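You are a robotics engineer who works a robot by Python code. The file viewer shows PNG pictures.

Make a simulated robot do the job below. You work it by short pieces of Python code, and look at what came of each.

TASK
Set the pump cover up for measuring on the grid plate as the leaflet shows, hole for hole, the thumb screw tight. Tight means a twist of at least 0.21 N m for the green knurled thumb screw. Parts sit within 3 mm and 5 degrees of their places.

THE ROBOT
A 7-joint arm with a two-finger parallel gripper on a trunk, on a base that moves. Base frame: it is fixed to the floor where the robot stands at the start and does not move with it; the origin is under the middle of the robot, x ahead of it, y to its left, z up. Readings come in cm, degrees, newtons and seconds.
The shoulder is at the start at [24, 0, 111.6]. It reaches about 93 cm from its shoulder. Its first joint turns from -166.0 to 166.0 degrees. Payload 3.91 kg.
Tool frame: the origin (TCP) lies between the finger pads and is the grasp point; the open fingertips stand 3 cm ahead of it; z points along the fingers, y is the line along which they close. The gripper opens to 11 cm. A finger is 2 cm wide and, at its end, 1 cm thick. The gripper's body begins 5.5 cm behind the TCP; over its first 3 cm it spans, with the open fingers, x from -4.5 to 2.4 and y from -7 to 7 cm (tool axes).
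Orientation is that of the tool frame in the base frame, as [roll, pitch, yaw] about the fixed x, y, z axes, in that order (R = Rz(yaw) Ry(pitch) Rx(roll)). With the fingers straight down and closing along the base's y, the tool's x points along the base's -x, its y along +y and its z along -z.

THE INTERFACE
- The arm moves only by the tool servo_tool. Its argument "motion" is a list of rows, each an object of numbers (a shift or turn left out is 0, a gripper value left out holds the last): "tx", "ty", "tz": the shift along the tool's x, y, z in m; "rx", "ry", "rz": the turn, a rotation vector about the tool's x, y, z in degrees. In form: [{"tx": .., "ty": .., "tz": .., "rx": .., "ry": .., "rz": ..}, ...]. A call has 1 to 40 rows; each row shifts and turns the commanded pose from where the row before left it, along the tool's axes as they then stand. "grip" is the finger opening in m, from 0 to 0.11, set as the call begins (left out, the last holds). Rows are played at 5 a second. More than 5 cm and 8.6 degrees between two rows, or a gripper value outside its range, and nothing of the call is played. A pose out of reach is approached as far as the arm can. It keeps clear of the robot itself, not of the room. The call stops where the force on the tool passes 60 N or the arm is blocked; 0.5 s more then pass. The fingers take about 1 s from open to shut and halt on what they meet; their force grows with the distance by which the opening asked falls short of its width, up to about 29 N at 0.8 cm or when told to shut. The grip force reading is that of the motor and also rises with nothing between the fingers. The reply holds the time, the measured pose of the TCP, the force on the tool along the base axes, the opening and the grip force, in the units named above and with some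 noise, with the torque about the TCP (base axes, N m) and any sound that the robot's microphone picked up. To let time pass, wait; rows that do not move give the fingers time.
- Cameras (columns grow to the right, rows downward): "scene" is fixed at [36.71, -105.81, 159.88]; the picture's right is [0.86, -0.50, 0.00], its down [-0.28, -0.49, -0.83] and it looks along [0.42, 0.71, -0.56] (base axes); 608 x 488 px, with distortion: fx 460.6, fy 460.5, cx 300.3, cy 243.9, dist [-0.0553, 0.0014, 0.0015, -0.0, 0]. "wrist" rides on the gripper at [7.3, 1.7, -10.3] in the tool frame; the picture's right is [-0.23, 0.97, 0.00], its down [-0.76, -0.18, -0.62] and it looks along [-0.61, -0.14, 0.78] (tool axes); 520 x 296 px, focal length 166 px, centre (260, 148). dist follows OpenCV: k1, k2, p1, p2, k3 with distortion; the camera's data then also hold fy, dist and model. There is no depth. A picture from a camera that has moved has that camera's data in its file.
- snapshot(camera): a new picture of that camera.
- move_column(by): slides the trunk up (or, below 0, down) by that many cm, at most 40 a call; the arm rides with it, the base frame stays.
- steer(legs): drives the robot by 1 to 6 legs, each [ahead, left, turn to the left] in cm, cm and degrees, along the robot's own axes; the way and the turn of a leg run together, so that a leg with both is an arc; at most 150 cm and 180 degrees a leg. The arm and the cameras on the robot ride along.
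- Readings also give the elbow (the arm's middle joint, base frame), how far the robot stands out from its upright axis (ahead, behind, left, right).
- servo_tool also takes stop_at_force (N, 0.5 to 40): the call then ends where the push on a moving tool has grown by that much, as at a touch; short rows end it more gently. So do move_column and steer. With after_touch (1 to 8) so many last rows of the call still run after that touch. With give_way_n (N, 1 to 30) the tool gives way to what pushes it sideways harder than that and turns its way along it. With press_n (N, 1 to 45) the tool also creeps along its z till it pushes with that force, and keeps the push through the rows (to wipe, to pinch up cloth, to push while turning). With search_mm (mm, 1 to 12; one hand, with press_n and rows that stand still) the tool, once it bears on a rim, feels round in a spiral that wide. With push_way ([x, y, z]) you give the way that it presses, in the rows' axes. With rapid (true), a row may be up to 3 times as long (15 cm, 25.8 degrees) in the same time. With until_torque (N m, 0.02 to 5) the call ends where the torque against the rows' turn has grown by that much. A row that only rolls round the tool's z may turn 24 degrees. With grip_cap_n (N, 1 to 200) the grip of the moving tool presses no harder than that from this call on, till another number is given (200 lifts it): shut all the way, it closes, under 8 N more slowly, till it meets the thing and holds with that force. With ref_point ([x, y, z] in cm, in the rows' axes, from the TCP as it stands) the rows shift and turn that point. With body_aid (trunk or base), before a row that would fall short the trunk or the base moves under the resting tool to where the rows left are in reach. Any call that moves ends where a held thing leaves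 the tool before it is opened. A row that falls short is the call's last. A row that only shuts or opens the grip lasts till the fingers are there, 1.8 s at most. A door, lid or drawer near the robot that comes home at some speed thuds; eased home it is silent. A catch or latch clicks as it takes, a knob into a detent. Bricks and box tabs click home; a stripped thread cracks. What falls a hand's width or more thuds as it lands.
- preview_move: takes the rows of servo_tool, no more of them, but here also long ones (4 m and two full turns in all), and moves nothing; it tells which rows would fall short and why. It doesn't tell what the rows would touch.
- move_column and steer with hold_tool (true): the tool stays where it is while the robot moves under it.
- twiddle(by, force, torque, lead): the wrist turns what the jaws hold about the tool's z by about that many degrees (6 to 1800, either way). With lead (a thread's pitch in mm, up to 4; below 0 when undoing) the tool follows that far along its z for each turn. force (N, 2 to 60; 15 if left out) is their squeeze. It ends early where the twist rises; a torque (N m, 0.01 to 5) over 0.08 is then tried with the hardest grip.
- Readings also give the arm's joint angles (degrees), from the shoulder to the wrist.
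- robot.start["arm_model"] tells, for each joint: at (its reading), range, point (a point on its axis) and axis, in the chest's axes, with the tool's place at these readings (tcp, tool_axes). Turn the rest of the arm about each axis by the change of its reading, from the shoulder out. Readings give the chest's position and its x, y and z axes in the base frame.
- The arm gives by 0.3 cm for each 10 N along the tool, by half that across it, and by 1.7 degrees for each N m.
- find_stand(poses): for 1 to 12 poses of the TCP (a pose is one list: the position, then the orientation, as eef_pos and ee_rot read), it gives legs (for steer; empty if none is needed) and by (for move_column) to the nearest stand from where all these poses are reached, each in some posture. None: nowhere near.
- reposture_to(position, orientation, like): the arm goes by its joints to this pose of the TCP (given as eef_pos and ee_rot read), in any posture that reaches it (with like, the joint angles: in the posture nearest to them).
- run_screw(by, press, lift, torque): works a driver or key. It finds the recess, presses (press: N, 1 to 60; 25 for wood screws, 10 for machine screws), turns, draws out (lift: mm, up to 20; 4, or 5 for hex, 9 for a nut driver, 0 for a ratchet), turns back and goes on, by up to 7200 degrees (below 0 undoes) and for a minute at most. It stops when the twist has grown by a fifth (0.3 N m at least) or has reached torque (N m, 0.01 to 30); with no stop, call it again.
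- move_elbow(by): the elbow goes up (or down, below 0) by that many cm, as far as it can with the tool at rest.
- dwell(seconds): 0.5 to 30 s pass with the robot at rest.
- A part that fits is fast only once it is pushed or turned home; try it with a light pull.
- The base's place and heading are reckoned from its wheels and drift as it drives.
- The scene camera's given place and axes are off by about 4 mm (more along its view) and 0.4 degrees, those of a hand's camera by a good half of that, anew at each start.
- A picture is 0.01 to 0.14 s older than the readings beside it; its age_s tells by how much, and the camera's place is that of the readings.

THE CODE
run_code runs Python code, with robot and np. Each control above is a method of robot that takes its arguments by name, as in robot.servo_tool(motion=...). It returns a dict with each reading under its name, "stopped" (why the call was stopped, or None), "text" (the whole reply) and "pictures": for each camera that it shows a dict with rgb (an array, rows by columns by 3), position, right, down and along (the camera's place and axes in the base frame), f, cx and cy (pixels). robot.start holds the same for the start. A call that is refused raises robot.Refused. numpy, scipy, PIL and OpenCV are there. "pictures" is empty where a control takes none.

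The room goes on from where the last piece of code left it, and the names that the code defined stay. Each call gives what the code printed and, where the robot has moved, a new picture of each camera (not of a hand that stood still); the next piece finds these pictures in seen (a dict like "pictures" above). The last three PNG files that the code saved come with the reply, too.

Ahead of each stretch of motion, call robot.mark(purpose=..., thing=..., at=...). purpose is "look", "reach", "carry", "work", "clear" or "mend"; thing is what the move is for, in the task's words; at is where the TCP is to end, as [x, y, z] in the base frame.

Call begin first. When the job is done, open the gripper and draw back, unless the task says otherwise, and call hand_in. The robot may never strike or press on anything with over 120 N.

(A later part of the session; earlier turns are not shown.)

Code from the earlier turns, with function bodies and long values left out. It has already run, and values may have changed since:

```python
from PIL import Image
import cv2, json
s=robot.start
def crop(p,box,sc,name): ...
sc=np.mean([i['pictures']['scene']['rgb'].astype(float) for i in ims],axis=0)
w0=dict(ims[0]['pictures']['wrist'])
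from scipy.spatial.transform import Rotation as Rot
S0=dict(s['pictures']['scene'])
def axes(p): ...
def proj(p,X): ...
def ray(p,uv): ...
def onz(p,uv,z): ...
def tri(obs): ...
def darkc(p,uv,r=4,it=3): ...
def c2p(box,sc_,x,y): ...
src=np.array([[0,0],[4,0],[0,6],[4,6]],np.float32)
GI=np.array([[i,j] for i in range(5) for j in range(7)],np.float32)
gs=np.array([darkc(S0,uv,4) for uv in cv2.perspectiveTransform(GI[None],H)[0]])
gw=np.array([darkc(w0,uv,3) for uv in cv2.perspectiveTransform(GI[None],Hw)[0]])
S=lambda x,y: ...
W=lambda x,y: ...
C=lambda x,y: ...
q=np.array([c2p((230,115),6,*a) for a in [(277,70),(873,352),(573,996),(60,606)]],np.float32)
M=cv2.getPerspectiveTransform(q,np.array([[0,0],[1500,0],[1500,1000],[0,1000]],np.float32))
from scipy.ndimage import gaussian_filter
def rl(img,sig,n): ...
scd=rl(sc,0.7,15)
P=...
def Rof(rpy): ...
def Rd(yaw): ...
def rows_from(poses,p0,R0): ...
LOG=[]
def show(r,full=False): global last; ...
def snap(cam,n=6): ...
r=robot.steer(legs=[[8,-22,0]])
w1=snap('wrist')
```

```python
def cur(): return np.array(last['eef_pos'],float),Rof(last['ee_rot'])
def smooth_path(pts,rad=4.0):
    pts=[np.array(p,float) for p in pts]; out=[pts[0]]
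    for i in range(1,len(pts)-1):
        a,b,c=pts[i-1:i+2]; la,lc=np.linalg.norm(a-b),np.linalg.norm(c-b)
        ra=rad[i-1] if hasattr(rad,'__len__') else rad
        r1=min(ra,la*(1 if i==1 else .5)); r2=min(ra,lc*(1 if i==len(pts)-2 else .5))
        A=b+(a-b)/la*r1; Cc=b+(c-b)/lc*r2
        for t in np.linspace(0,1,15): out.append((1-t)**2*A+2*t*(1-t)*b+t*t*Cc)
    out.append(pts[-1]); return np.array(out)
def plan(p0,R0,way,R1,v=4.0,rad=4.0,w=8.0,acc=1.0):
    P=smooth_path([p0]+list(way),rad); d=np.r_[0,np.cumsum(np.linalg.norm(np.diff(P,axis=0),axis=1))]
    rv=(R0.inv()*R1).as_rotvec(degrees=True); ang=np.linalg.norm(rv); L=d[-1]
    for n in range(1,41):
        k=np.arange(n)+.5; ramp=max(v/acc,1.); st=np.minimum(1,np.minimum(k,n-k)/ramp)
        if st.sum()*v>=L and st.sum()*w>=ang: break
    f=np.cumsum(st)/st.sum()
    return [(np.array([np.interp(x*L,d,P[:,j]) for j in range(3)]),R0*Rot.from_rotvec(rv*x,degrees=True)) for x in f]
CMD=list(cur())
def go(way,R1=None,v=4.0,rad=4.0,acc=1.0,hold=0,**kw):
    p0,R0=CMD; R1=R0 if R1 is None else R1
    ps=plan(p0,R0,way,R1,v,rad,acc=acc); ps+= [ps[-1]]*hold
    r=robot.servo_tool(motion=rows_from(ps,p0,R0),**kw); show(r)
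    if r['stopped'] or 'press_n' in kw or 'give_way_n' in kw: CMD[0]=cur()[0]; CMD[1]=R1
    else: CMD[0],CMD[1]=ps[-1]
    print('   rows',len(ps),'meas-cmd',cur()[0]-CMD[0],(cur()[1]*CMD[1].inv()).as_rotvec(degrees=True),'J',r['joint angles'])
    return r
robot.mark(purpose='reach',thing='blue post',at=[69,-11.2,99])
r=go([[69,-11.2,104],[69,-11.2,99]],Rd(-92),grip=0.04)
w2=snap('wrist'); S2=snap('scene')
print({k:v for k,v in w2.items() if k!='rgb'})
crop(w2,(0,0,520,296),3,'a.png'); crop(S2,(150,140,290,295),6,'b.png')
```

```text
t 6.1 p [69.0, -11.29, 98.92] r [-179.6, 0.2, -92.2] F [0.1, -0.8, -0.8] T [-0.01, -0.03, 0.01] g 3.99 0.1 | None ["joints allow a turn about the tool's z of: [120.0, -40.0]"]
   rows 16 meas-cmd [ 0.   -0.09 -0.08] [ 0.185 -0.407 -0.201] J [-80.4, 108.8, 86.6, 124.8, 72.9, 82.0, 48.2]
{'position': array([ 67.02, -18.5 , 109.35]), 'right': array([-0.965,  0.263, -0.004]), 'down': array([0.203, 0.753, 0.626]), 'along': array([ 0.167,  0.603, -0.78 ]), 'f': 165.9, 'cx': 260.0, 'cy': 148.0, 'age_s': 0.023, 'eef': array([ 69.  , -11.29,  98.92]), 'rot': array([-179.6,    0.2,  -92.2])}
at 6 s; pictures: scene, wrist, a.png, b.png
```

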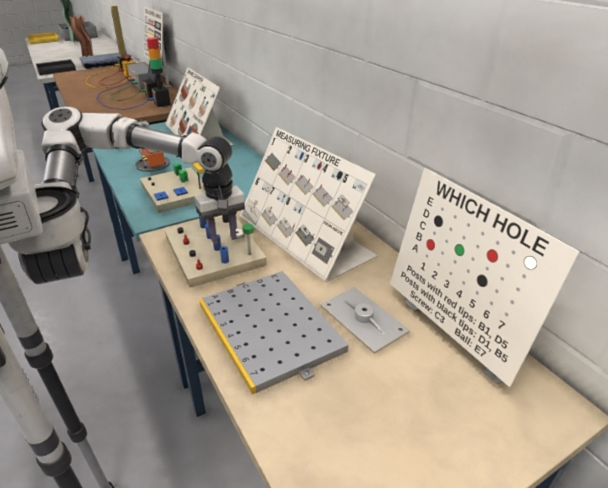

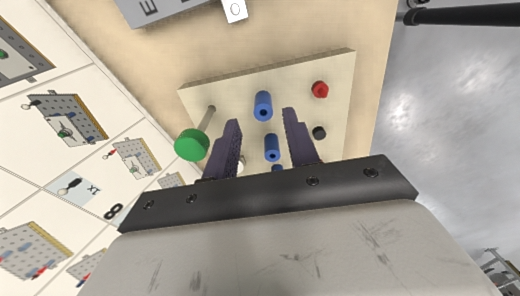

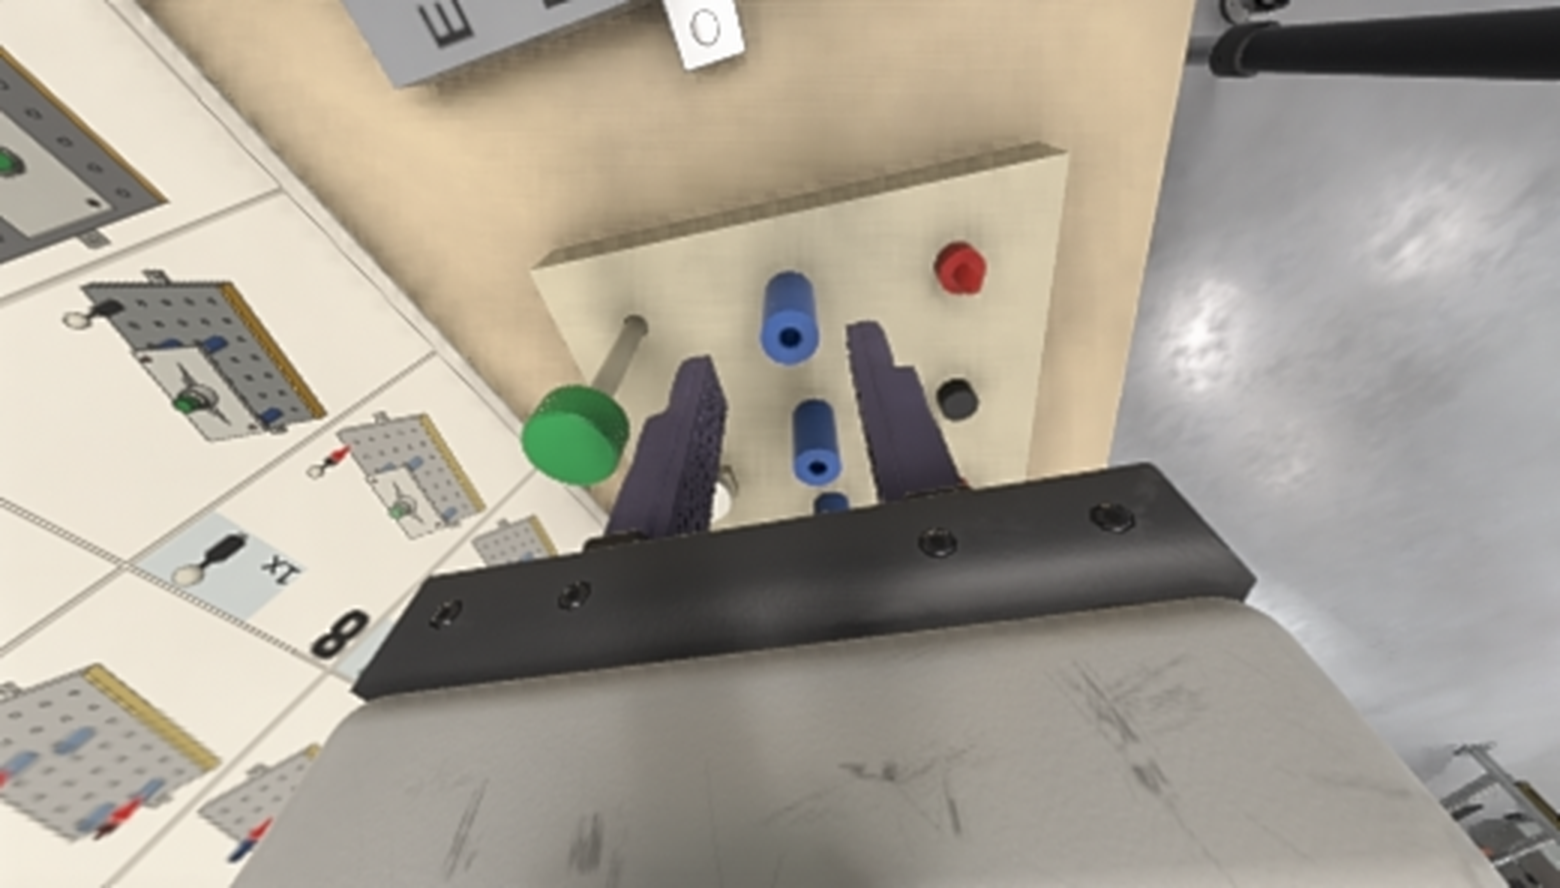

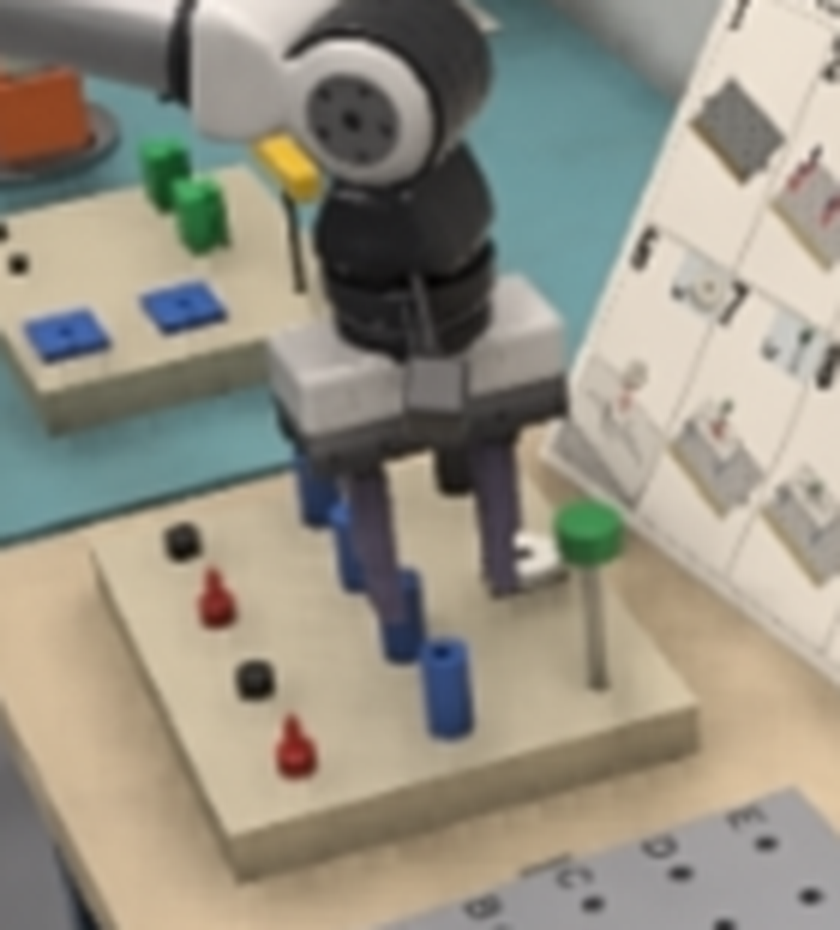

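```python
for w in (w0,w1,w2):
    if 'eef' not in w: w['eef']=np.array(s['eef_pos']); w['rot']=np.array(s['ee_rot'])
    R=Rof(w['rot']); print(R.inv().apply(w['position']-w['eef']), (R.inv()*Rot.from_matrix(axes(w).T)).as_euler('xyz',degrees=True))
crop(w2,(160,40,370,190),7,'a.png'); crop(w1,(150,10,340,170),7,'b.png'); crop(w1,(0,50,190,210),7,'c.png')
```

```text
[  7.325   1.773 -10.527] [-38.656  -0.018 103.251]
[  7.276   1.547 -10.333] [-38.532   0.105 103.085]
[  7.244   1.629 -10.467] [-38.48    0.147 103.064]
at 6 s; pictures: a.png, b.png, c.png
```

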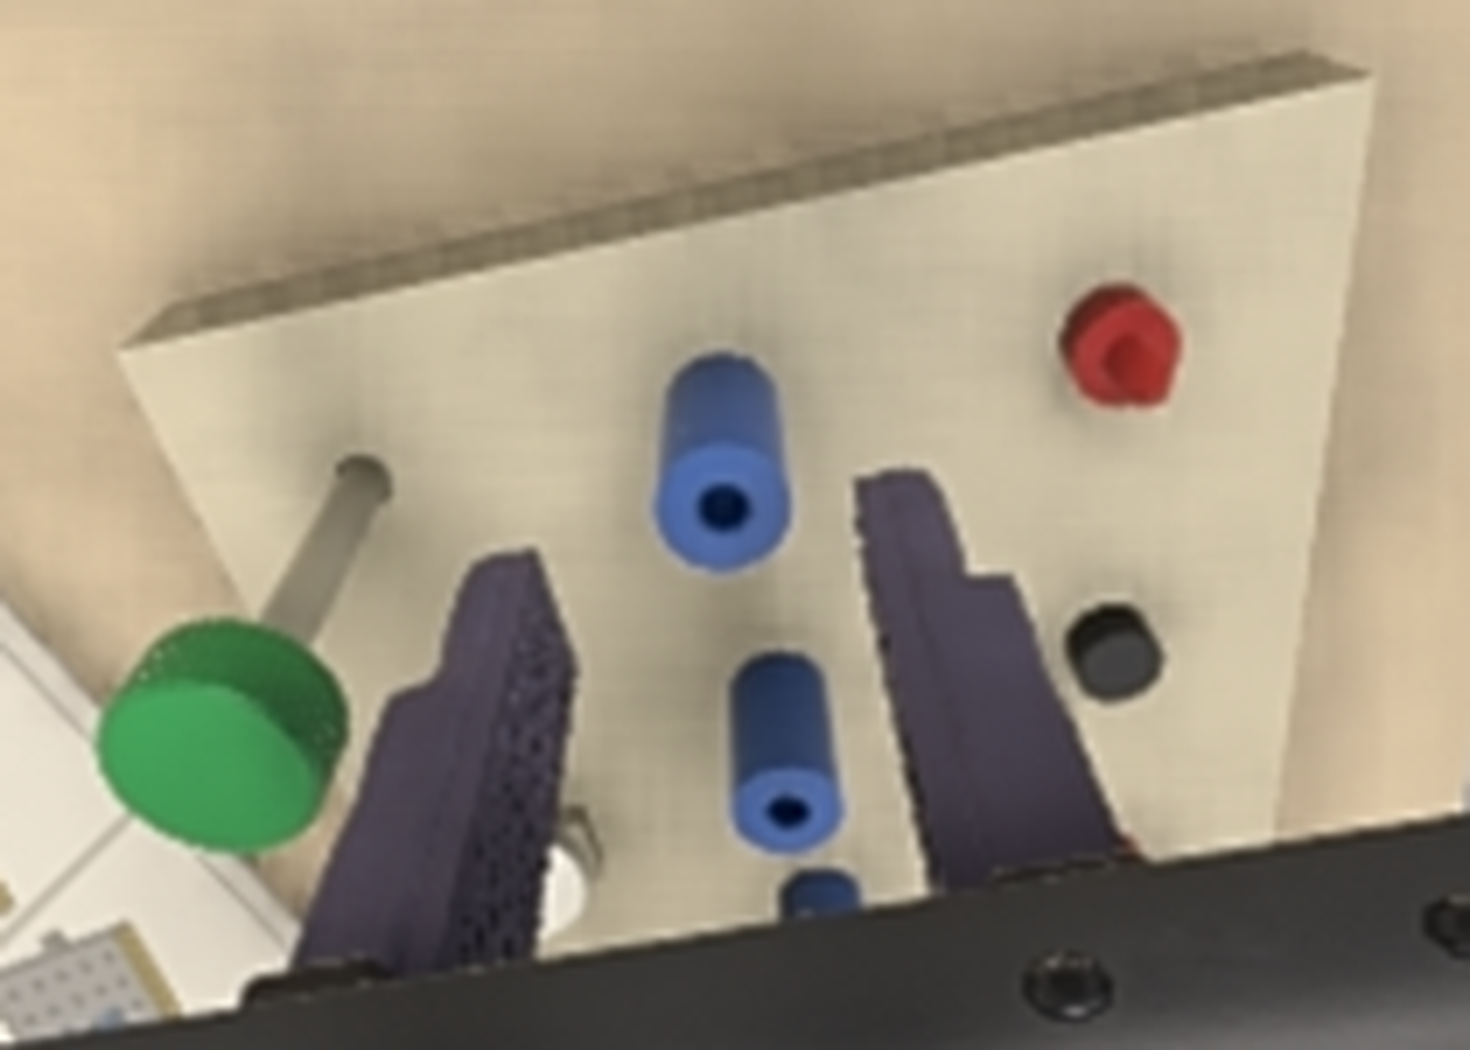

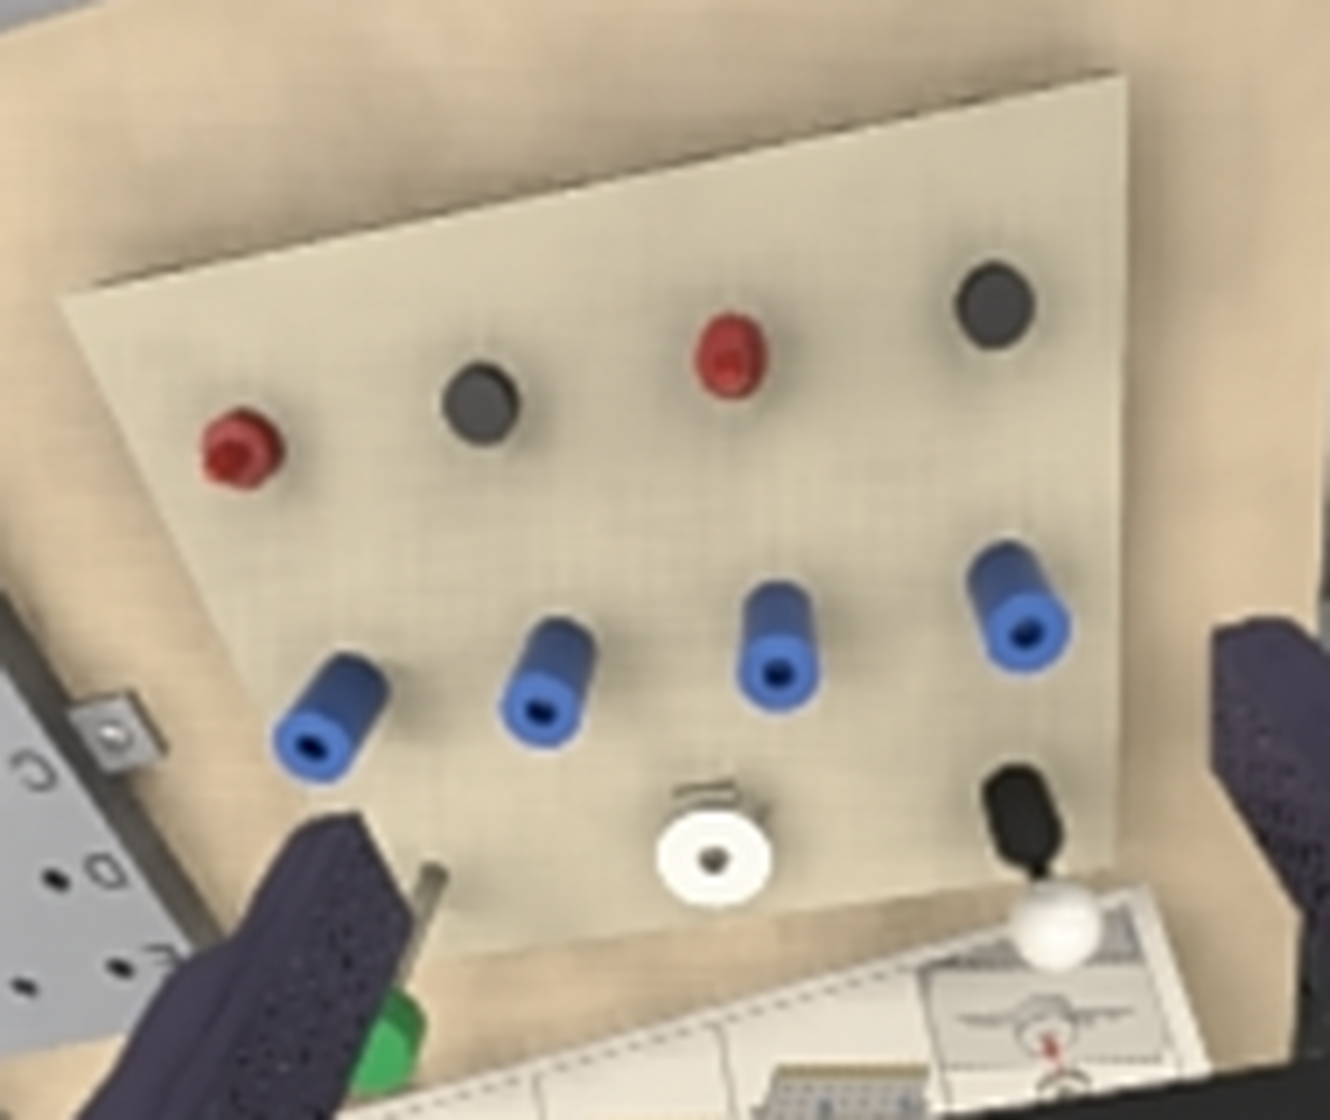

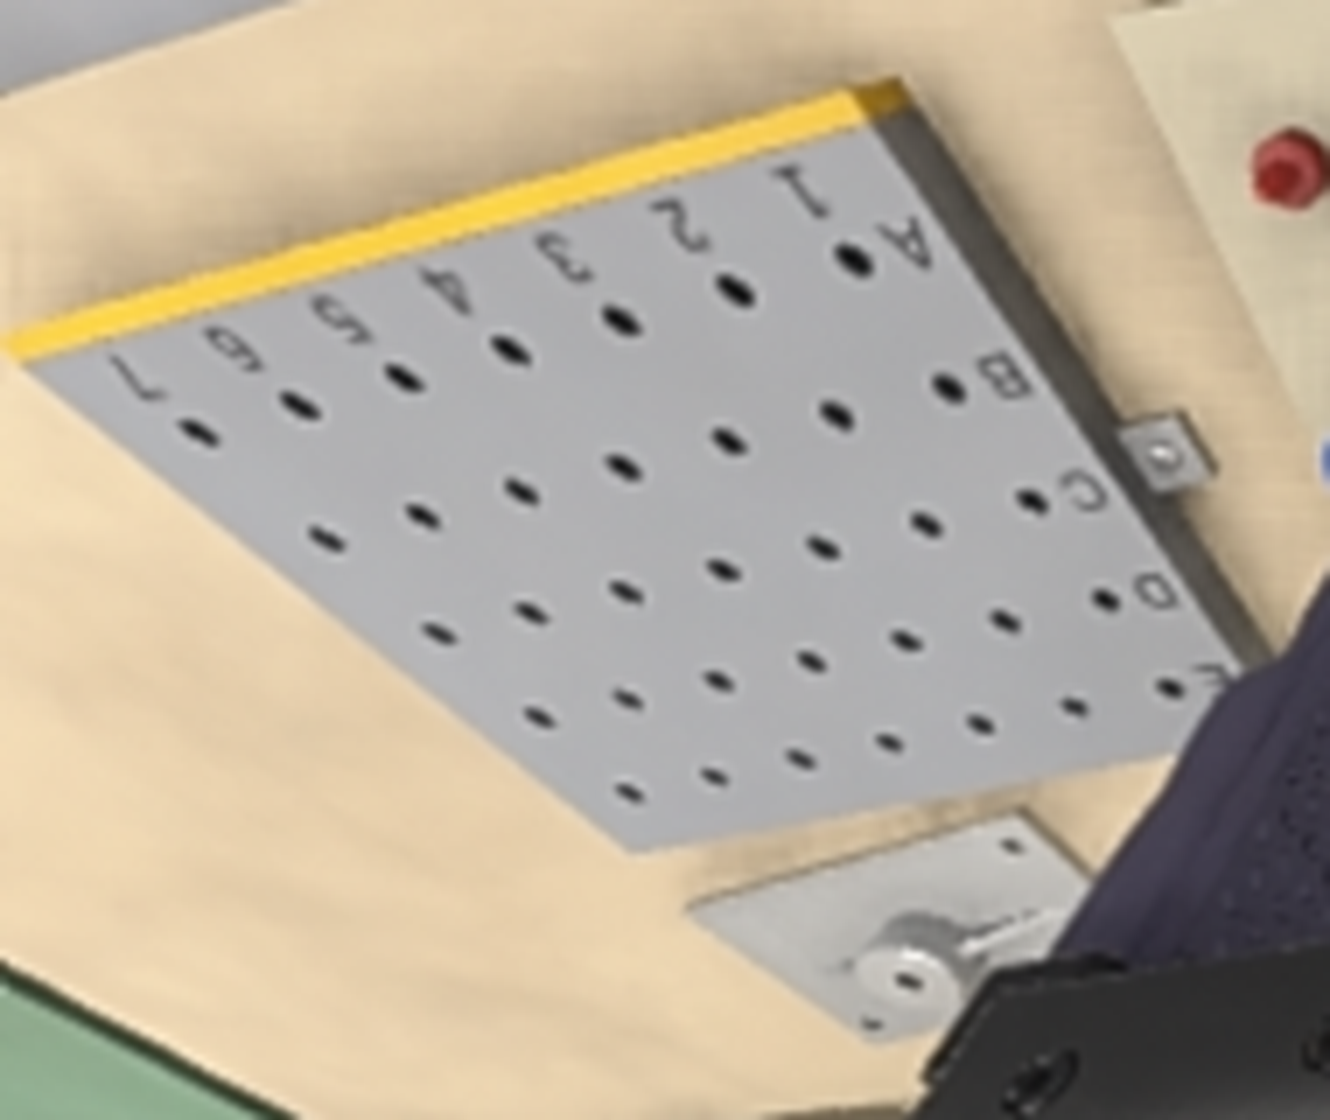

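```python
print(last['text'])
for c,p in last['pictures'].items(): print(c,p['position'],p['age_s'])
print(seen['wrist']['position'])
am=s['arm_model']
def fk(J):
    p=np.array(am['tcp']); R=Rot.from_matrix(np.array(am['tool_axes']).T)
    for i in range(6,-1,-1):
        a=np.array(am['axis'][i]); a/=np.linalg.norm(a); Q=Rot.from_rotvec(a*(J[i]-am['at'][i]),degrees=True); o=np.array(am['point'][i])
        p=Q.apply(p-o)+o; R=Q*R
    return p,R
for r in LOG:
    p,R=fk(r['joint angles']); A=Rot.from_matrix(np.array(r['chest axes']).T)
    print(np.array(r['eef_pos'])-A.apply(p),r['chest position'],(A*R).as_euler('xyz',degrees=True),r['ee_rot'],r['chest axes'])
r=robot.preview_move(motion=[{'tz':0.01}]); print(r)
print(robot.snapshot(camera='wrist')['pictures']['wrist']['position'])
```

```text
clock: 6.1
eef_pos: [69.0, -11.29, 98.92]
ee_rot: [-179.6, 0.2, -92.2]
wrist_force: [0.1, -0.8, -0.8]
wrist_torque: [-0.01, -0.03, 0.01]
grip_width: 3.99
grip_force: 0.1
joint angles: [-80.4, 108.8, 86.6, 124.8, 72.9, 82.0, 48.2]
elbow: [40.7, 11.24, 123.46]
joints allow a turn about the tool's z of: [120.0, -40.0]
trunk travel left (down, up): [-63.1, 5.2]
robot x, y, heading: [7.78, -21.75, -0.2]
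stands out: [67.1, 34.0, 40.6, 34.0]
chest position: [21.48, -21.76, 111.74]
chest axes: [[1.0, -0.0039, 0.0001], [0.0039, 1.0, 0.0], [-0.0001, 0.0, 1.0]]
[ 67.02 -18.5  109.35]
[ 21.572 -21.673 111.537] [21.49, -21.69, 111.65] [179.936   0.037 179.793] [-179.9, 0.0, 179.8] [[1.0, -0.0038, 0.0001], [0.0038, 1.0, -0.0005], [-0.0001, 0.0005, 1.0]]
[ 21.521 -21.792 111.527] [21.48, -21.76, 111.74] [-179.726    0.187  -92.218] [-179.6, 0.2, -92.2] [[1.0, -0.0039, 0.0001], [0.0039, 1.0, 0.0], [-0.0001, 0.0, 1.0]]
{'stopped': None, 'text': 'every row is in reach', 'every row is in reach': '', 'pictures': {}}
[ 67.02 -18.5  109.35]
at 6 s; pictures: scene, wrist
```

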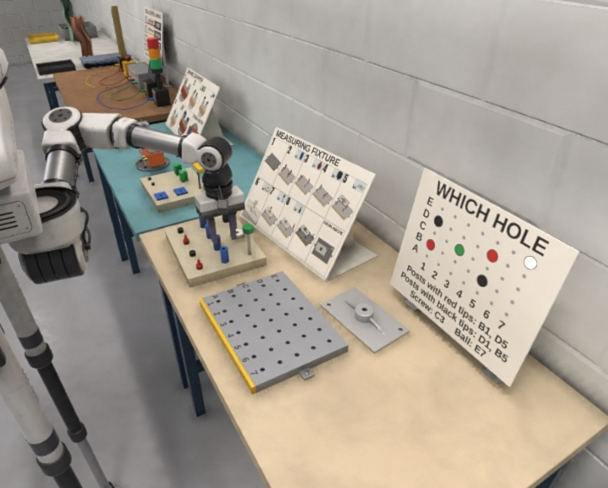

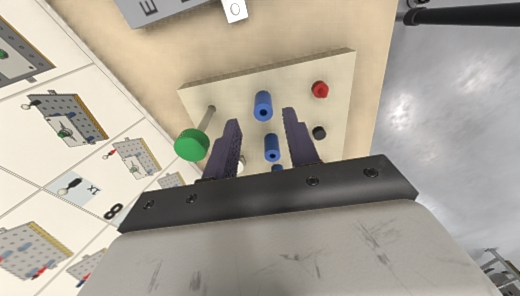

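```python
from scipy.ndimage import map_coordinates
from scipy.spatial import ConvexHull
PAR={}; PRI={}; OBS={}; V={}
def par(n,v,sig):
    PAR[n]=np.atleast_1d(np.array(v,float)); PRI[n]=(PAR[n].copy(),np.ones(len(PAR[n]))*sig)
RC=Rot.from_euler('xyz',[-38.56,0.08,103.13],degrees=True); PC=np.array([7.29,1.67,-10.38]); CH=np.array([21.54,-21.73,111.54]); CA=Rot.from_euler('z',-0.22,degrees=True)
def fused(r,w=None):
    p,R=fk(r['joint angles']); ps=[np.array(r['eef_pos']),CH+CA.apply(p)+[0,0,-63.1-r['trunk travel left (down, up)'][0]]]; Rs=[Rof(r['ee_rot']),CA*R]
    if w is not None:
        Rt=Rot.from_matrix(axes(w).T)*RC.inv(); Rs.append(Rt); ps.append(w['position']-Rt.apply(PC))
    return np.mean(ps,0),Rot.concatenate(Rs).mean()
par('he',[*PC,0,0,0],[.25,.25,.25,.3,.3,.3]); par('sc',[0]*6,[.7,.7,.6,.5,.5,.5])
def addview(n,w,r=None,sig=(.05,.06)):
    V[n]=w
    if 'dist' not in w:
        w['tp'],w['tR']=fused(r or last,w); par('d'+n,[0]*6,[sig[0]]*3+[sig[1]]*3)
def tool(n):
    w=V[n]; d=PAR['d'+n]; return w['tp']+d[:3],Rot.from_rotvec(d[3:],degrees=True)*w['tR']
_cc={}
def cam(n):
    w=V[n]; key=(n,id(w),b''.join(PAR[k].tobytes() for k in vdep(n)))
    if key in _cc: return _cc[key]
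    if len(_cc)>3000: _cc.clear()
    c=dict(w)
    if 'dist' in w:
        d=PAR['sc']; c['position']=w['position']+d[:3]; A=Rot.from_rotvec(d[3:],degrees=True).apply(axes(w))
    else:
        p,R=tool(n); h=PAR['he']; c['position']=p+R.apply(h[:3]); A=(R*Rot.from_rotvec(h[3:],degrees=True)*RC).as_matrix().T
    c['right'],c['down'],c['along']=A; _cc[key]=c; return c
def vdep(n): return ['sc'] if 'dist' in V[n] else ['he','d'+n]
def addpts(key,n,deps,fn,uv,sig):
    uv=np.atleast_2d(uv); OBS[key+'@'+n]=(vdep(n)+deps,lambda:((proj(cam(n),fn())-uv)/sig).ravel())
def solve(free=None,it=6,verbose=False):
    free=list(PAR) if free is None else free; idx={}; k=0
    for n in free: idx[n]=k; k+=len(PAR[n])
    for _ in range(it):
        Hh=np.zeros((k,k)); g=np.zeros(k)
        for n in free:
            m,sg=PRI[n]; i=np.arange(len(m))+idx[n]; Hh[i,i]+=1/sg**2; g[i]+=(PAR[n]-m)/sg**2
        for key,(deps,f) in OBS.items():
            dd=[d for d in dict.fromkeys(deps) if d in idx]
            if not dd: continue
            r0=f(); cols=[]; J=[]
            for d in dd:
                for j in range(len(PAR[d])):
                    o=PAR[d][j]; PAR[d][j]=o+1e-4; J.append((f()-r0)/1e-4); PAR[d][j]=o; cols.append(idx[d]+j)
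            J=np.array(J).T; wt=1/(1+(r0/2)**2)
            Hh[np.ix_(cols,cols)]+=J.T@(J*wt[:,None]); g[cols]+=J.T@(r0*wt)
        dx=-np.linalg.solve(Hh,g)
        for n in free: PAR[n]+=dx[idx[n]:idx[n]+len(PAR[n])]
        if np.abs(dx).max()<1e-3: break
    sd=np.sqrt(np.diag(np.linalg.inv(Hh))); global SD; SD={n:sd[idx[n]:idx[n]+len(PAR[n])] for n in free}
def rep(*ns):
    for n in ns: print(n,PAR[n],'+-',SD.get(n))
def resid(sub=''): print({k:round(float(np.sqrt(np.mean(f()**2))),1) for k,(d,f) in OBS.items() if sub in k})
par('plate',[61.6,-24.8,87.5,-0.4,4.0],[2,2,2,2,0.02])
def hole(ij):
    x,y,z,a,pt=PAR['plate']; ij=np.atleast_2d(ij).astype(float); c,s_=np.cos(np.radians(a)),np.sin(np.radians(a)); u=ij[:,0]*pt; v=-ij[:,1]*pt
    return np.c_[x+c*u-s_*v,y+s_*u+c*v,np.full(len(u),z)]
addview('S0',S0); addview('w1',w1,LOG[0]); addview('w2',w2,LOG[1])
V['w0']=w0; w0['tp']=np.array([57.02,25.36,110.93]); w0['tR']=Rot.from_matrix(np.array(am['tool_axes']).T); par('dw0',[0]*6,[.6,.6,.06,.06,.06,.5])
addpts('grid','S0',['plate'],lambda:hole(GI),gs,0.1)
ok=np.isfinite(gw).all(1); addpts('grid','w0',['plate'],lambda ok=ok:hole(GI[ok]),gw[ok],0.12)
B=(0,50); H1=cv2.getPerspectiveTransform(src,np.array([c2p(B,7,853,260),c2p(B,7,1170,688),c2p(B,7,198,432),c2p(B,7,629,793)],np.float32))
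g1=np.array([darkc(w1,uv,4) for uv in cv2.perspectiveTransform(GI[None],H1)[0]]); ok=np.arange(35)!=28
addpts('grid','w1',['plate'],lambda ok=ok:hole(GI[ok]),g1[ok],0.1)
P1=lambda x,y:c2p((150,10),7,x,y); P2=lambda x,y:c2p((160,40),7,x,y); PS=lambda x,y:c2p((150,185),8,x,y); P0=lambda x,y:c2p((0,60),4,x,y)
par('blockz',87.8,2); par('postd',[0.9,4.0],[.2,.5])
for i,(a,b,c,d) in enumerate([((590,510),(312,746),(724,507),(501,415)),((529,412),(541,710),(788,810),(600,403)),((471,323),(777,674),None,None),((419,238),(1026,634),None,None)]):
    n='post%d'%i; par(n,[69+.43*i,-11.2+6.5*i],2)
    fn=lambda n=n:np.r_[PAR[n],PAR['blockz'][0]+PAR['postd'][1]]
    for vn,uv,rr in [('S0',PS(*a),None),('w1',P1(*b),3.3),('w2',c and P2(*c),5 if i==0 else 4.2)]:
        if uv is None: continue
        if rr: uv=darkc(V[vn],uv,rr)
        addpts(n+'h',vn,[n,'blockz','postd'],fn,uv,0.25 if rr else .35)
for n,X,ob in [('c1',[58,-13.8],[('S0',PS(310,754)),('w1',P1(57,296)),('w2',P2(1375,73)),('w0',P0(368,229))]),('c2',[59.7,12.3],[('S0',PS(121,366)),('w1',P1(1128,72)),('w0',P0(815,155))]),('c3',[79,-15],[('S0',PS(929,579)),('w2',P2(115,351))])]:
    par(n,X,3)
    for vn,uv in ob: addpts(n,vn,[n,'blockz'],lambda n=n:np.r_[PAR[n],PAR['blockz']],uv,0.35)
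par('fing',[0.8,0,3.0],[.3,.05,.1])
def fingpt(vn,sx,sy,g):
    p,R=tool(vn); a,e,b=PAR['fing']; return p+R.apply([sx*a,sy*(g/2+e),b])
for k,(vn,sx,sy,g,uv) in enumerate([('w2',1,-1,3.99,P2(535,547)),('w2',-1,-1,3.99,P2(578,662)),('w2',1,1,3.99,P2(854,479)),('w1',1,-1,10.99,P1(357,812)),('w1',-1,-1,10.99,P1(413,920)),('w1',1,1,10.99,P1(1212,629)),('w1',-1,1,10.99,P1(1211,768))]):
    addpts('fing%d'%k,vn,['fing'],lambda a=(vn,sx,sy,g):fingpt(*a),uv,0.4 if sx>0 else .7)
solve(it=12); rep(*PAR); resid()
```

```text
he [  7.438   1.693 -10.416   0.152   0.123  -0.042] +- [0.05  0.03  0.115 0.051 0.056 0.142]
sc [-0.175  0.387  0.356  0.193 -0.312 -0.081] +- [0.282 0.298 0.206 0.05  0.059 0.147]
plate [ 61.55  -24.083  88.045  -0.355   3.975] +- [0.071 0.074 0.129 0.146 0.011]
dw1 [-0.01   0.006  0.021  0.008 -0.    -0.001] +- [0.043 0.046 0.041 0.046 0.05  0.058]
dw2 [ 0.012 -0.012 -0.029  0.001 -0.005  0.001] +- [0.043 0.046 0.045 0.06  0.059 0.059]
dw0 [-0.211  0.12   0.007 -0.011  0.007  0.027] +- [0.099 0.097 0.048 0.046 0.051 0.069]
blockz [88.513] +- [0.133]
postd [0.9   4.116] +- [0.2   0.063]
post0 [ 68.967 -10.589] +- [0.051 0.052]
post1 [69.4   -4.131] +- [0.052 0.056]
post2 [69.805  2.334] +- [0.068 0.064]
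post3 [70.224  8.804] +- [0.074 0.07 ]
c1 [ 57.865 -13.108] +- [0.065 0.064]
c2 [59.502 12.791] +- [0.079 0.077]
c3 [ 79.229 -14.417] +- [0.085 0.072]
fing [0.934 0.059 3.019] +- [0.025 0.027 0.093]
{'grid@S0': 0.4, 'grid@w0': 0.6, 'grid@w1': 0.4, 'post0h@S0': 0.3, 'post0h@w1': 0.3, 'post0h@w2': 0.2, 'post1h@S0': 0.2, 'post1h@w1': 0.3, 'post1h@w2': 0.2, 'post2h@S0': 0.5, 'post2h@w1': 0.2, 'post3h@S0': 0.1, 'post3h@w1': 0.0, 'c1@S0': 1.8, 'c1@w1': 1.0, 'c1@w2': 0.3, 'c1@w0': 1.0, 'c2@S0': 1.6, 'c2@w1': 0.6, 'c2@w0': 0.7, 'c3@S0': 0.7, 'c3@w2': 0.3, 'fing0@w2': 0.4, 'fing1@w2': 0.4, 'fing2@w2': 0.6, 'fing3@w1': 0.4, 'fing4@w1': 0.2, 'fing5@w1': 0.1, 'fing6@w1': 0.5}
at 6 s; pictures: none, as the robot has not moved
```

```python
RV=Rd(-92)
CMD[:]=tool('w2')
tgt=np.r_[PAR['post0'],93.3]
robot.mark(purpose='reach',thing='blue post',at=list(tgt))
r=go([tgt+[0,0,3],tgt],RV,v=2,rad=2)
print(fused(r)[0],fused(r)[1].as_euler('xyz',degrees=True))
w3=snap('wrist'); addview('w3',w3)
print(tool('w3')[0],tool('w3')[1].as_euler('xyz',degrees=True))
def over(n,box,sc_,name,pts=(),curves=(),img=None):
    a=V[n]['rgb'] if img is None else img
    im=np.array(Image.fromarray(np.clip(a,0,255).astype(np.uint8)).crop(box).resize(((box[2]-box[0])*sc_,(box[3]-box[1])*sc_),Image.LANCZOS))
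    T=lambda X:(proj(cam(n),X)+.5-box[:2])*sc_-.5
    for X in pts:
        for u in T(X): cv2.drawMarker(im,(int(round(u[0])),int(round(u[1]))),(255,0,255),cv2.MARKER_CROSS,9,1)
    for X in curves: cv2.polylines(im,[np.round(T(X)*16).astype(np.int32)],True,(255,255,0),1,cv2.LINE_AA,4)
    Image.fromarray(im).save(name)
TH=np.linspace(0,2*np.pi,72,endpoint=False)
def circ(c,r_,R=None):
    q=np.c_[r_*np.cos(TH),r_*np.sin(TH),0*TH]; return np.array(c)+(q if R is None else R.apply(q))
def ptop(n): return np.r_[PAR[n],PAR['blockz'][0]+PAR['postd'][1]]
over('w3',(160,60,370,200),6,'a.png',[ptop('post0'),np.r_[PAR['c1'],PAR['blockz']],np.r_[PAR['c3'],PAR['blockz']]],[circ(ptop('post0'),.9),circ(np.r_[PAR['post0'],PAR['blockz']],.9)])
```

```text
t 7.4 p [68.86, -10.47, 93.49] r [179.5, -0.2, -91.9] F [0.1, -0.6, 0.4] T [0.01, 0.01, 0.0] g 3.99 0.1 | None ["joints allow a turn about the tool's z of: [120.0, -120.0]"]
   rows 5 meas-cmd [-0.107  0.119  0.19 ] [-0.183  0.507  0.099] J [-79.5, 105.2, 94.0, 125.3, 79.4, 78.4, 47.4]
[ 68.933 -10.476  93.46 ] [179.534  -0.101 -91.825]
[ 68.897 -10.547  93.494] [179.548  -0.083 -91.797]
at 7 s; pictures: scene, wrist, a.png
```

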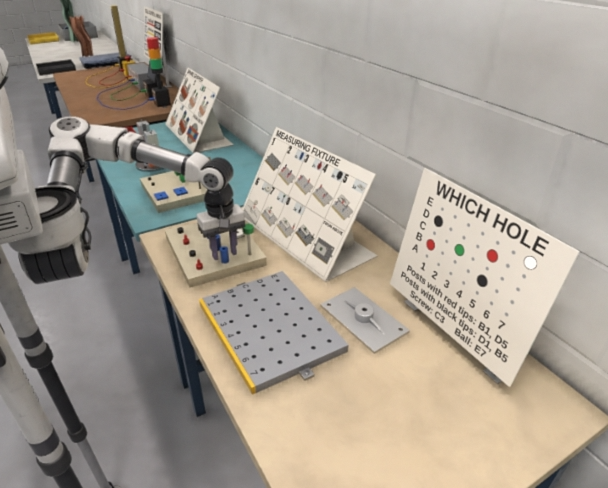

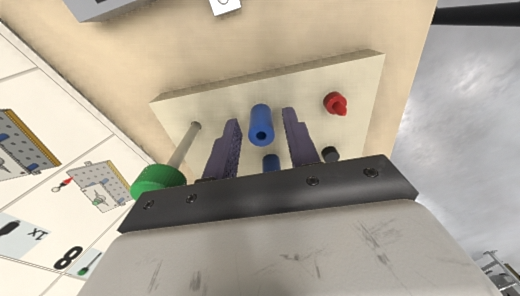

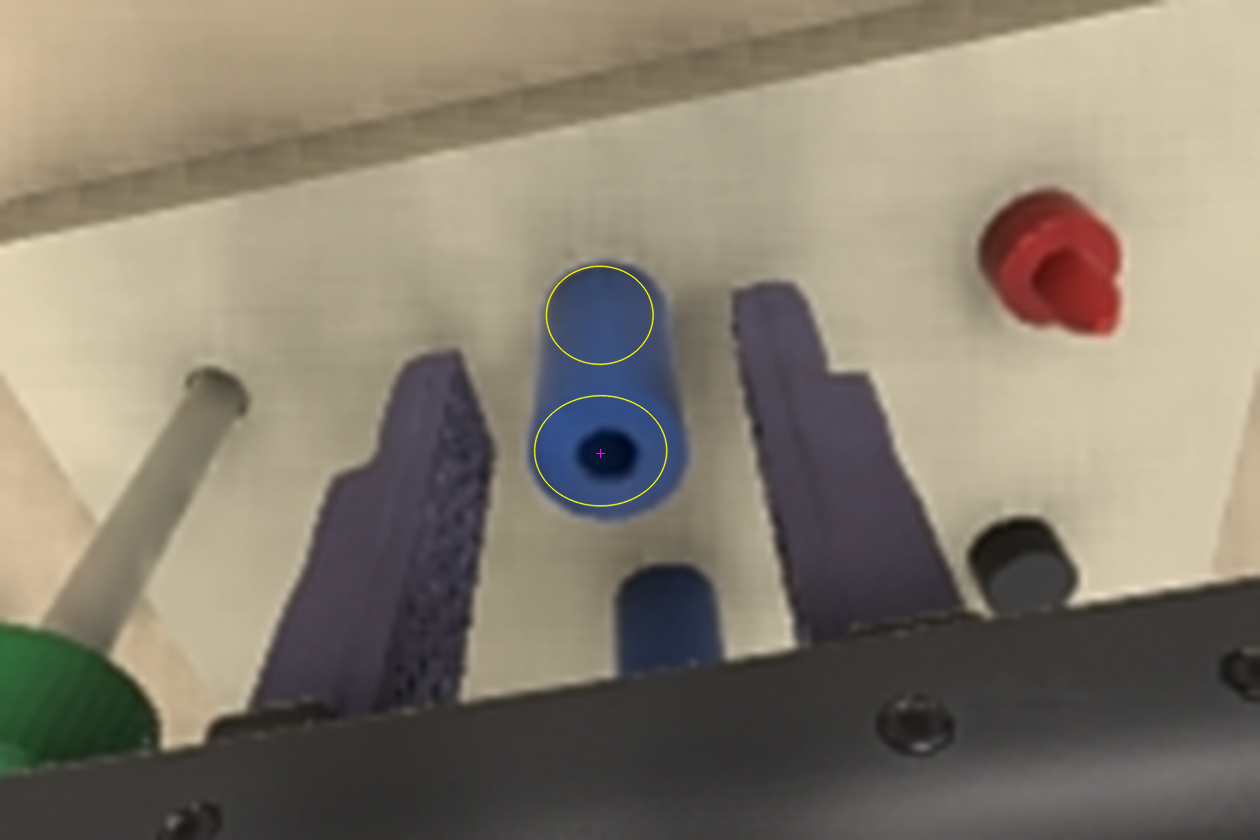

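```python
def edge_obs(n,X,rng=2.5,step=1.5,inside=None,minc=12,keep=None,img=None):
    P=proj(cam(n),X); h=P[ConvexHull(P).vertices]; h=np.r_[h,h[:1]]
    d=np.r_[0,np.cumsum(np.linalg.norm(np.diff(h,axis=0),axis=1))]; I=V[n]['rgb'] if img is None else img
    at=lambda t:np.array([np.interp(t%d[-1],d,h[:,j]) for j in (0,1)])
    Q=[];N=[]; ts=np.arange(-rng-1,rng+1.01,.25)
    for t in np.arange(0,d[-1],step):
        q=at(t); tg=at(t+.4)-at(t-.4); tg/=np.linalg.norm(tg); nn=np.array([tg[1],-tg[0]])
        if keep is not None and not keep(q,nn): continue
        L=q+ts[:,None]*nn
        if L.min()<1 or L[:,0].max()>I.shape[1]-2 or L[:,1].max()>I.shape[0]-2: continue
        pr=np.stack([map_coordinates(I[...,c],[L[:,1],L[:,0]],order=1) for c in range(3)],1)
        g=np.linalg.norm(pr[4:]-pr[:-4],axis=1); tt=ts[2:-2]; k=np.argmax(g)
        if g[k]<minc or k<2 or k>len(g)-3: continue
        m=(np.abs(tt-tt[k])<=1.01); wv=np.clip(g-.5*g[k],0,None)*m; e=q+nn*(wv@tt)/wv.sum()
        if inside is not None:
            col=lambda u:np.array([map_coordinates(I[...,c],[[u[1]],[u[0]]],order=1)[0] for c in range(3)])
            if not inside(col(e-1.5*nn),col(e+1.5*nn)): continue
        Q.append(e);N.append(nn)
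    return np.array(Q),np.array(N)
def addsil(key,n,deps,fn,sig=0.4,**kw):
    Q,N=edge_obs(n,fn(),**kw)
    if len(Q)<4: OBS.pop(key+'@'+n,None); return 0
    b=(Q*N).sum(1); OBS[key+'@'+n]=(vdep(n)+deps,lambda:((N@proj(cam(n),fn()).T).max(1)-b)/sig); return len(Q)
isblue=lambda c:c[2]>1.45*c[0]+5
blue=lambda a,b:isblue(a) and not isblue(b)
isred=lambda c:c[0]>1.8*c[1]
red=lambda a,b:isred(a) and not isred(b)
isgreen=lambda c:c[1]>1.4*c[0]
green=lambda a,b:isgreen(a) and not isgreen(b)
black=lambda a,b:a.max()<85 and b.mean()>110
def cyl(xy,z0,h,r_): return np.r_[circ([*xy,z0],r_),circ([*xy,z0+h],r_)]
PAR['postd'][0]=1.08; PRI['postd'][0][0]=1.08
addpts('post0h','w3',['post0','blockz','postd'],lambda:ptop('post0'),darkc(w3,c2p((160,60),6,607,454),7),.25)
for nme,uv in (('c1',(385.2,54.3)),('c3',(149.3,102.0))): addpts(nme,'w3',[nme,'blockz'],lambda n=nme:np.r_[PAR[n],PAR['blockz']],uv,.8)
solve()
par('blkd',[0.9,1.0],.3)
for i,n in enumerate(['red0','blk0','red1','blk1']): par(n,PAR['post%d'%i]+[-6.96,.45],1)
par('redd',[0.9,1.0],.3)
for it in range(2):
  for vn in ('S0','w0','w1','w2','w3'):
    for i in range(4):
        n='post%d'%i
        if (vn,i) in [('w0',2),('w0',3),('w2',2),('w2',3),('w3',2),('w3',3)]: continue
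        addsil(n,vn,[n,'blockz','postd'],lambda n=n:cyl(PAR[n],PAR['blockz'][0],PAR['postd'][1],PAR['postd'][0]),inside=lambda a,b:blue(a,b) and b.mean()>100,sig=.6 if vn=='S0' else .4)
    for n in ('blk0','blk1'):
        if n=='blk1' and vn in('w2','w3'): continue
        addsil(n,vn,[n,'blockz','blkd'],lambda n=n:cyl(PAR[n],PAR['blockz'][0],PAR['blkd'][1],PAR['blkd'][0]),inside=black,sig=.6 if vn=='S0' else .4)
  solve()
rep(*PAR); resid()
over('w3',(140,40,400,200),5,'a.png',[ptop('post0'),np.r_[PAR['c1'],PAR['blockz']],np.r_[PAR['c3'],PAR['blockz']]],[circ(ptop('post0'),PAR['postd'][0]),circ(np.r_[PAR['post0'],PAR['blockz']],PAR['postd'][0])])
p,R=tool('w3'); print(p,R.inv().apply(ptop('post0')-p))
```

```text
he [  7.442   1.69  -10.411   0.14    0.087  -0.017] +- [0.047 0.029 0.112 0.047 0.054 0.137]
sc [-0.193  0.608  0.286  0.213 -0.298 -0.118] +- [0.262 0.259 0.2   0.048 0.057 0.141]
plate [ 61.516 -24.02   88.141  -0.398   3.967] +- [0.058 0.063 0.117 0.141 0.009]
dw1 [-0.022 -0.007  0.02  -0.016  0.02  -0.009] +- [0.041 0.045 0.037 0.045 0.049 0.054]
dw2 [-0.042 -0.003 -0.017  0.012  0.023 -0.014] +- [0.033 0.036 0.036 0.057 0.057 0.054]
dw0 [-0.199  0.128  0.045 -0.026  0.013  0.002] +- [0.09  0.084 0.045 0.045 0.05  0.058]
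blockz [88.744] +- [0.115]
postd [1.054 3.961] +- [0.006 0.025]
post0 [ 68.932 -10.569] +- [0.036 0.04 ]
post1 [69.362 -4.141] +- [0.037 0.041]
post2 [69.77   2.325] +- [0.047 0.045]
post3 [70.18   8.776] +- [0.057 0.052]
c1 [ 57.873 -13.091] +- [0.055 0.059]
c2 [59.469 12.724] +- [0.073 0.077]
c3 [ 79.019 -14.461] +- [0.067 0.061]
fing [0.934 0.057 3.014] +- [0.024 0.026 0.093]
dw3 [ 0.067  0.003 -0.038  0.019  0.009  0.02 ] +- [0.033 0.036 0.037 0.058 0.057 0.054]
blkd [0.852 1.075] +- [0.007 0.031]
red0 [ 61.959 -10.134] +- [1. 1.]
blk0 [62.43  -3.704] +- [0.041 0.043]
red1 [62.806  2.784] +- [1. 1.]
blk1 [63.234  9.223] +- [0.056 0.053]
redd [0.9 1. ] +- [0.3 0.3]
{'grid@S0': 0.4, 'grid@w0': 0.6, 'grid@w1': 0.4, 'post0h@S0': 0.3, 'post0h@w1': 0.4, 'post0h@w2': 0.8, 'post1h@S0': 0.2, 'post1h@w1': 0.3, 'post1h@w2': 0.7, 'post2h@S0': 0.4, 'post2h@w1': 0.1, 'post3h@S0': 0.1, 'post3h@w1': 0.1, 'c1@S0': 1.5, 'c1@w1': 0.8, 'c1@w2': 0.8, 'c1@w0': 2.4, 'c2@S0': 2.0, 'c2@w1': 0.4, 'c2@w0': 2.0, 'c3@S0': 0.1, 'c3@w2': 0.5, 'fing0@w2': 0.5, 'fing1@w2': 0.5, 'fing2@w2': 0.5, 'fing3@w1': 0.4, 'fing4@w1': 0.3, 'fing5@w1': 0.2, 'fing6@w1': 0.6, 'post0h@w3': 1.1, 'c1@w3': 1.1, 'c3@w3': 1.5, 'post0@S0': 0.6, 'post1@S0': 0.5, 'post2@S0': 0.4, 'post3@S0': 0.3, 'blk0@S0': 0.4, 'blk1@S0': 0.3, 'post0@w0': 0.5, 'post1@w0': 0.5, 'blk0@w0': 0.5, 'blk1@w0': 0.4, 'post0@w1': 0.4, 'post1@w1': 0.3, 'post2@w1': 0.3, 'post3@w1': 0.4, 'blk0@w1': 0.3, 'blk1@w1': 0.3, 'post0@w2': 0.4, 'post1@w2': 0.3, 'blk0@w2': 0.2, 'post0@w3': 0.5, 'blk0@w3': 0.3}
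[ 68.964 -10.544  93.457] [0.025 0.024 0.752]
at 7 s; pictures: a.png
```

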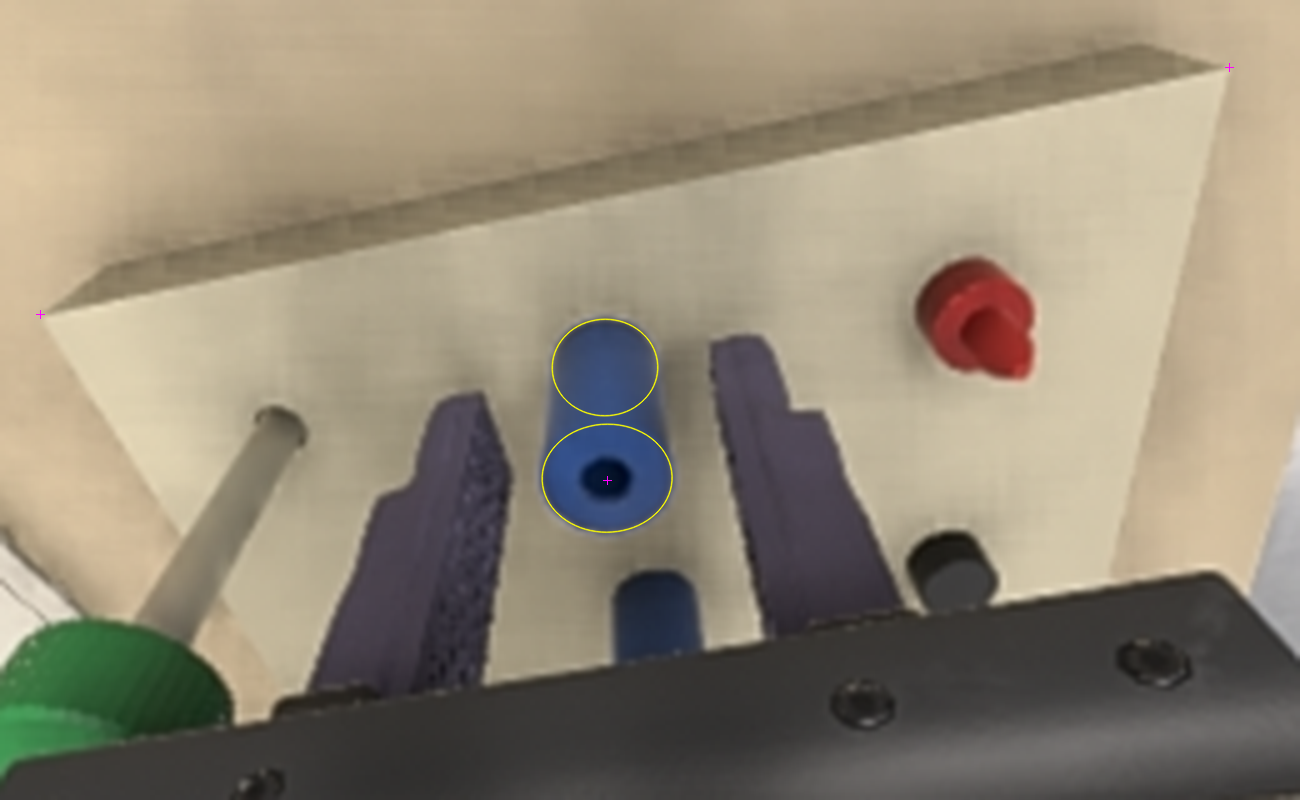

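```python
CMD[:]=tool('w3')
r=go([np.r_[PAR['post0'],93.4]],RV,grip=0.0)
w4=snap('wrist'); addview('w4',w4)
robot.mark(purpose='carry',thing='blue post',at=[65.5,-24.0,92.9])
r=go([CMD[0]+[0,0,2.2]],v=.5,stop_at_force=20)
w5=snap('wrist'); addview('w5',w5); S5=snap('scene'); addview('S5',S5)
crop(w4,(200,80,320,180),8,'a.png'); crop(w5,(200,80,320,180),8,'b.png'); crop(S5,(195,210,265,280),12,'c.png')
```

```text
t 8.2 p [68.89, -10.63, 93.26] r [-179.8, 0.0, -92.0] F [0.4, 0.0, 0.2] T [0.0, 0.02, -0.03] g 2.11 29.4 | None ["joints allow a turn about the tool's z of: [120.0, -120.0]"]
   rows 1 meas-cmd [-0.042 -0.061 -0.14 ] [-0.007 -0.2   -0.   ] J [-79.8, 105.1, 93.9, 126.0, 80.0, 77.9, 47.1]
t 9.8 p [68.84, -10.65, 95.64] r [-179.9, 0.0, -92.0] F [-1.3, -0.1, 0.5] T [0.02, 0.03, -0.02] g 2.11 28.6 | None ["joints allow a turn about the tool's z of: [120.0, -80.0]"]
   rows 6 meas-cmd [-0.092 -0.081  0.04 ] [-0.003 -0.1   -0.   ] J [-80.5, 106.6, 91.0, 125.7, 77.1, 79.5, 47.8]
at 10 s; pictures: scene, wrist, a.png, b.png, c.png
```

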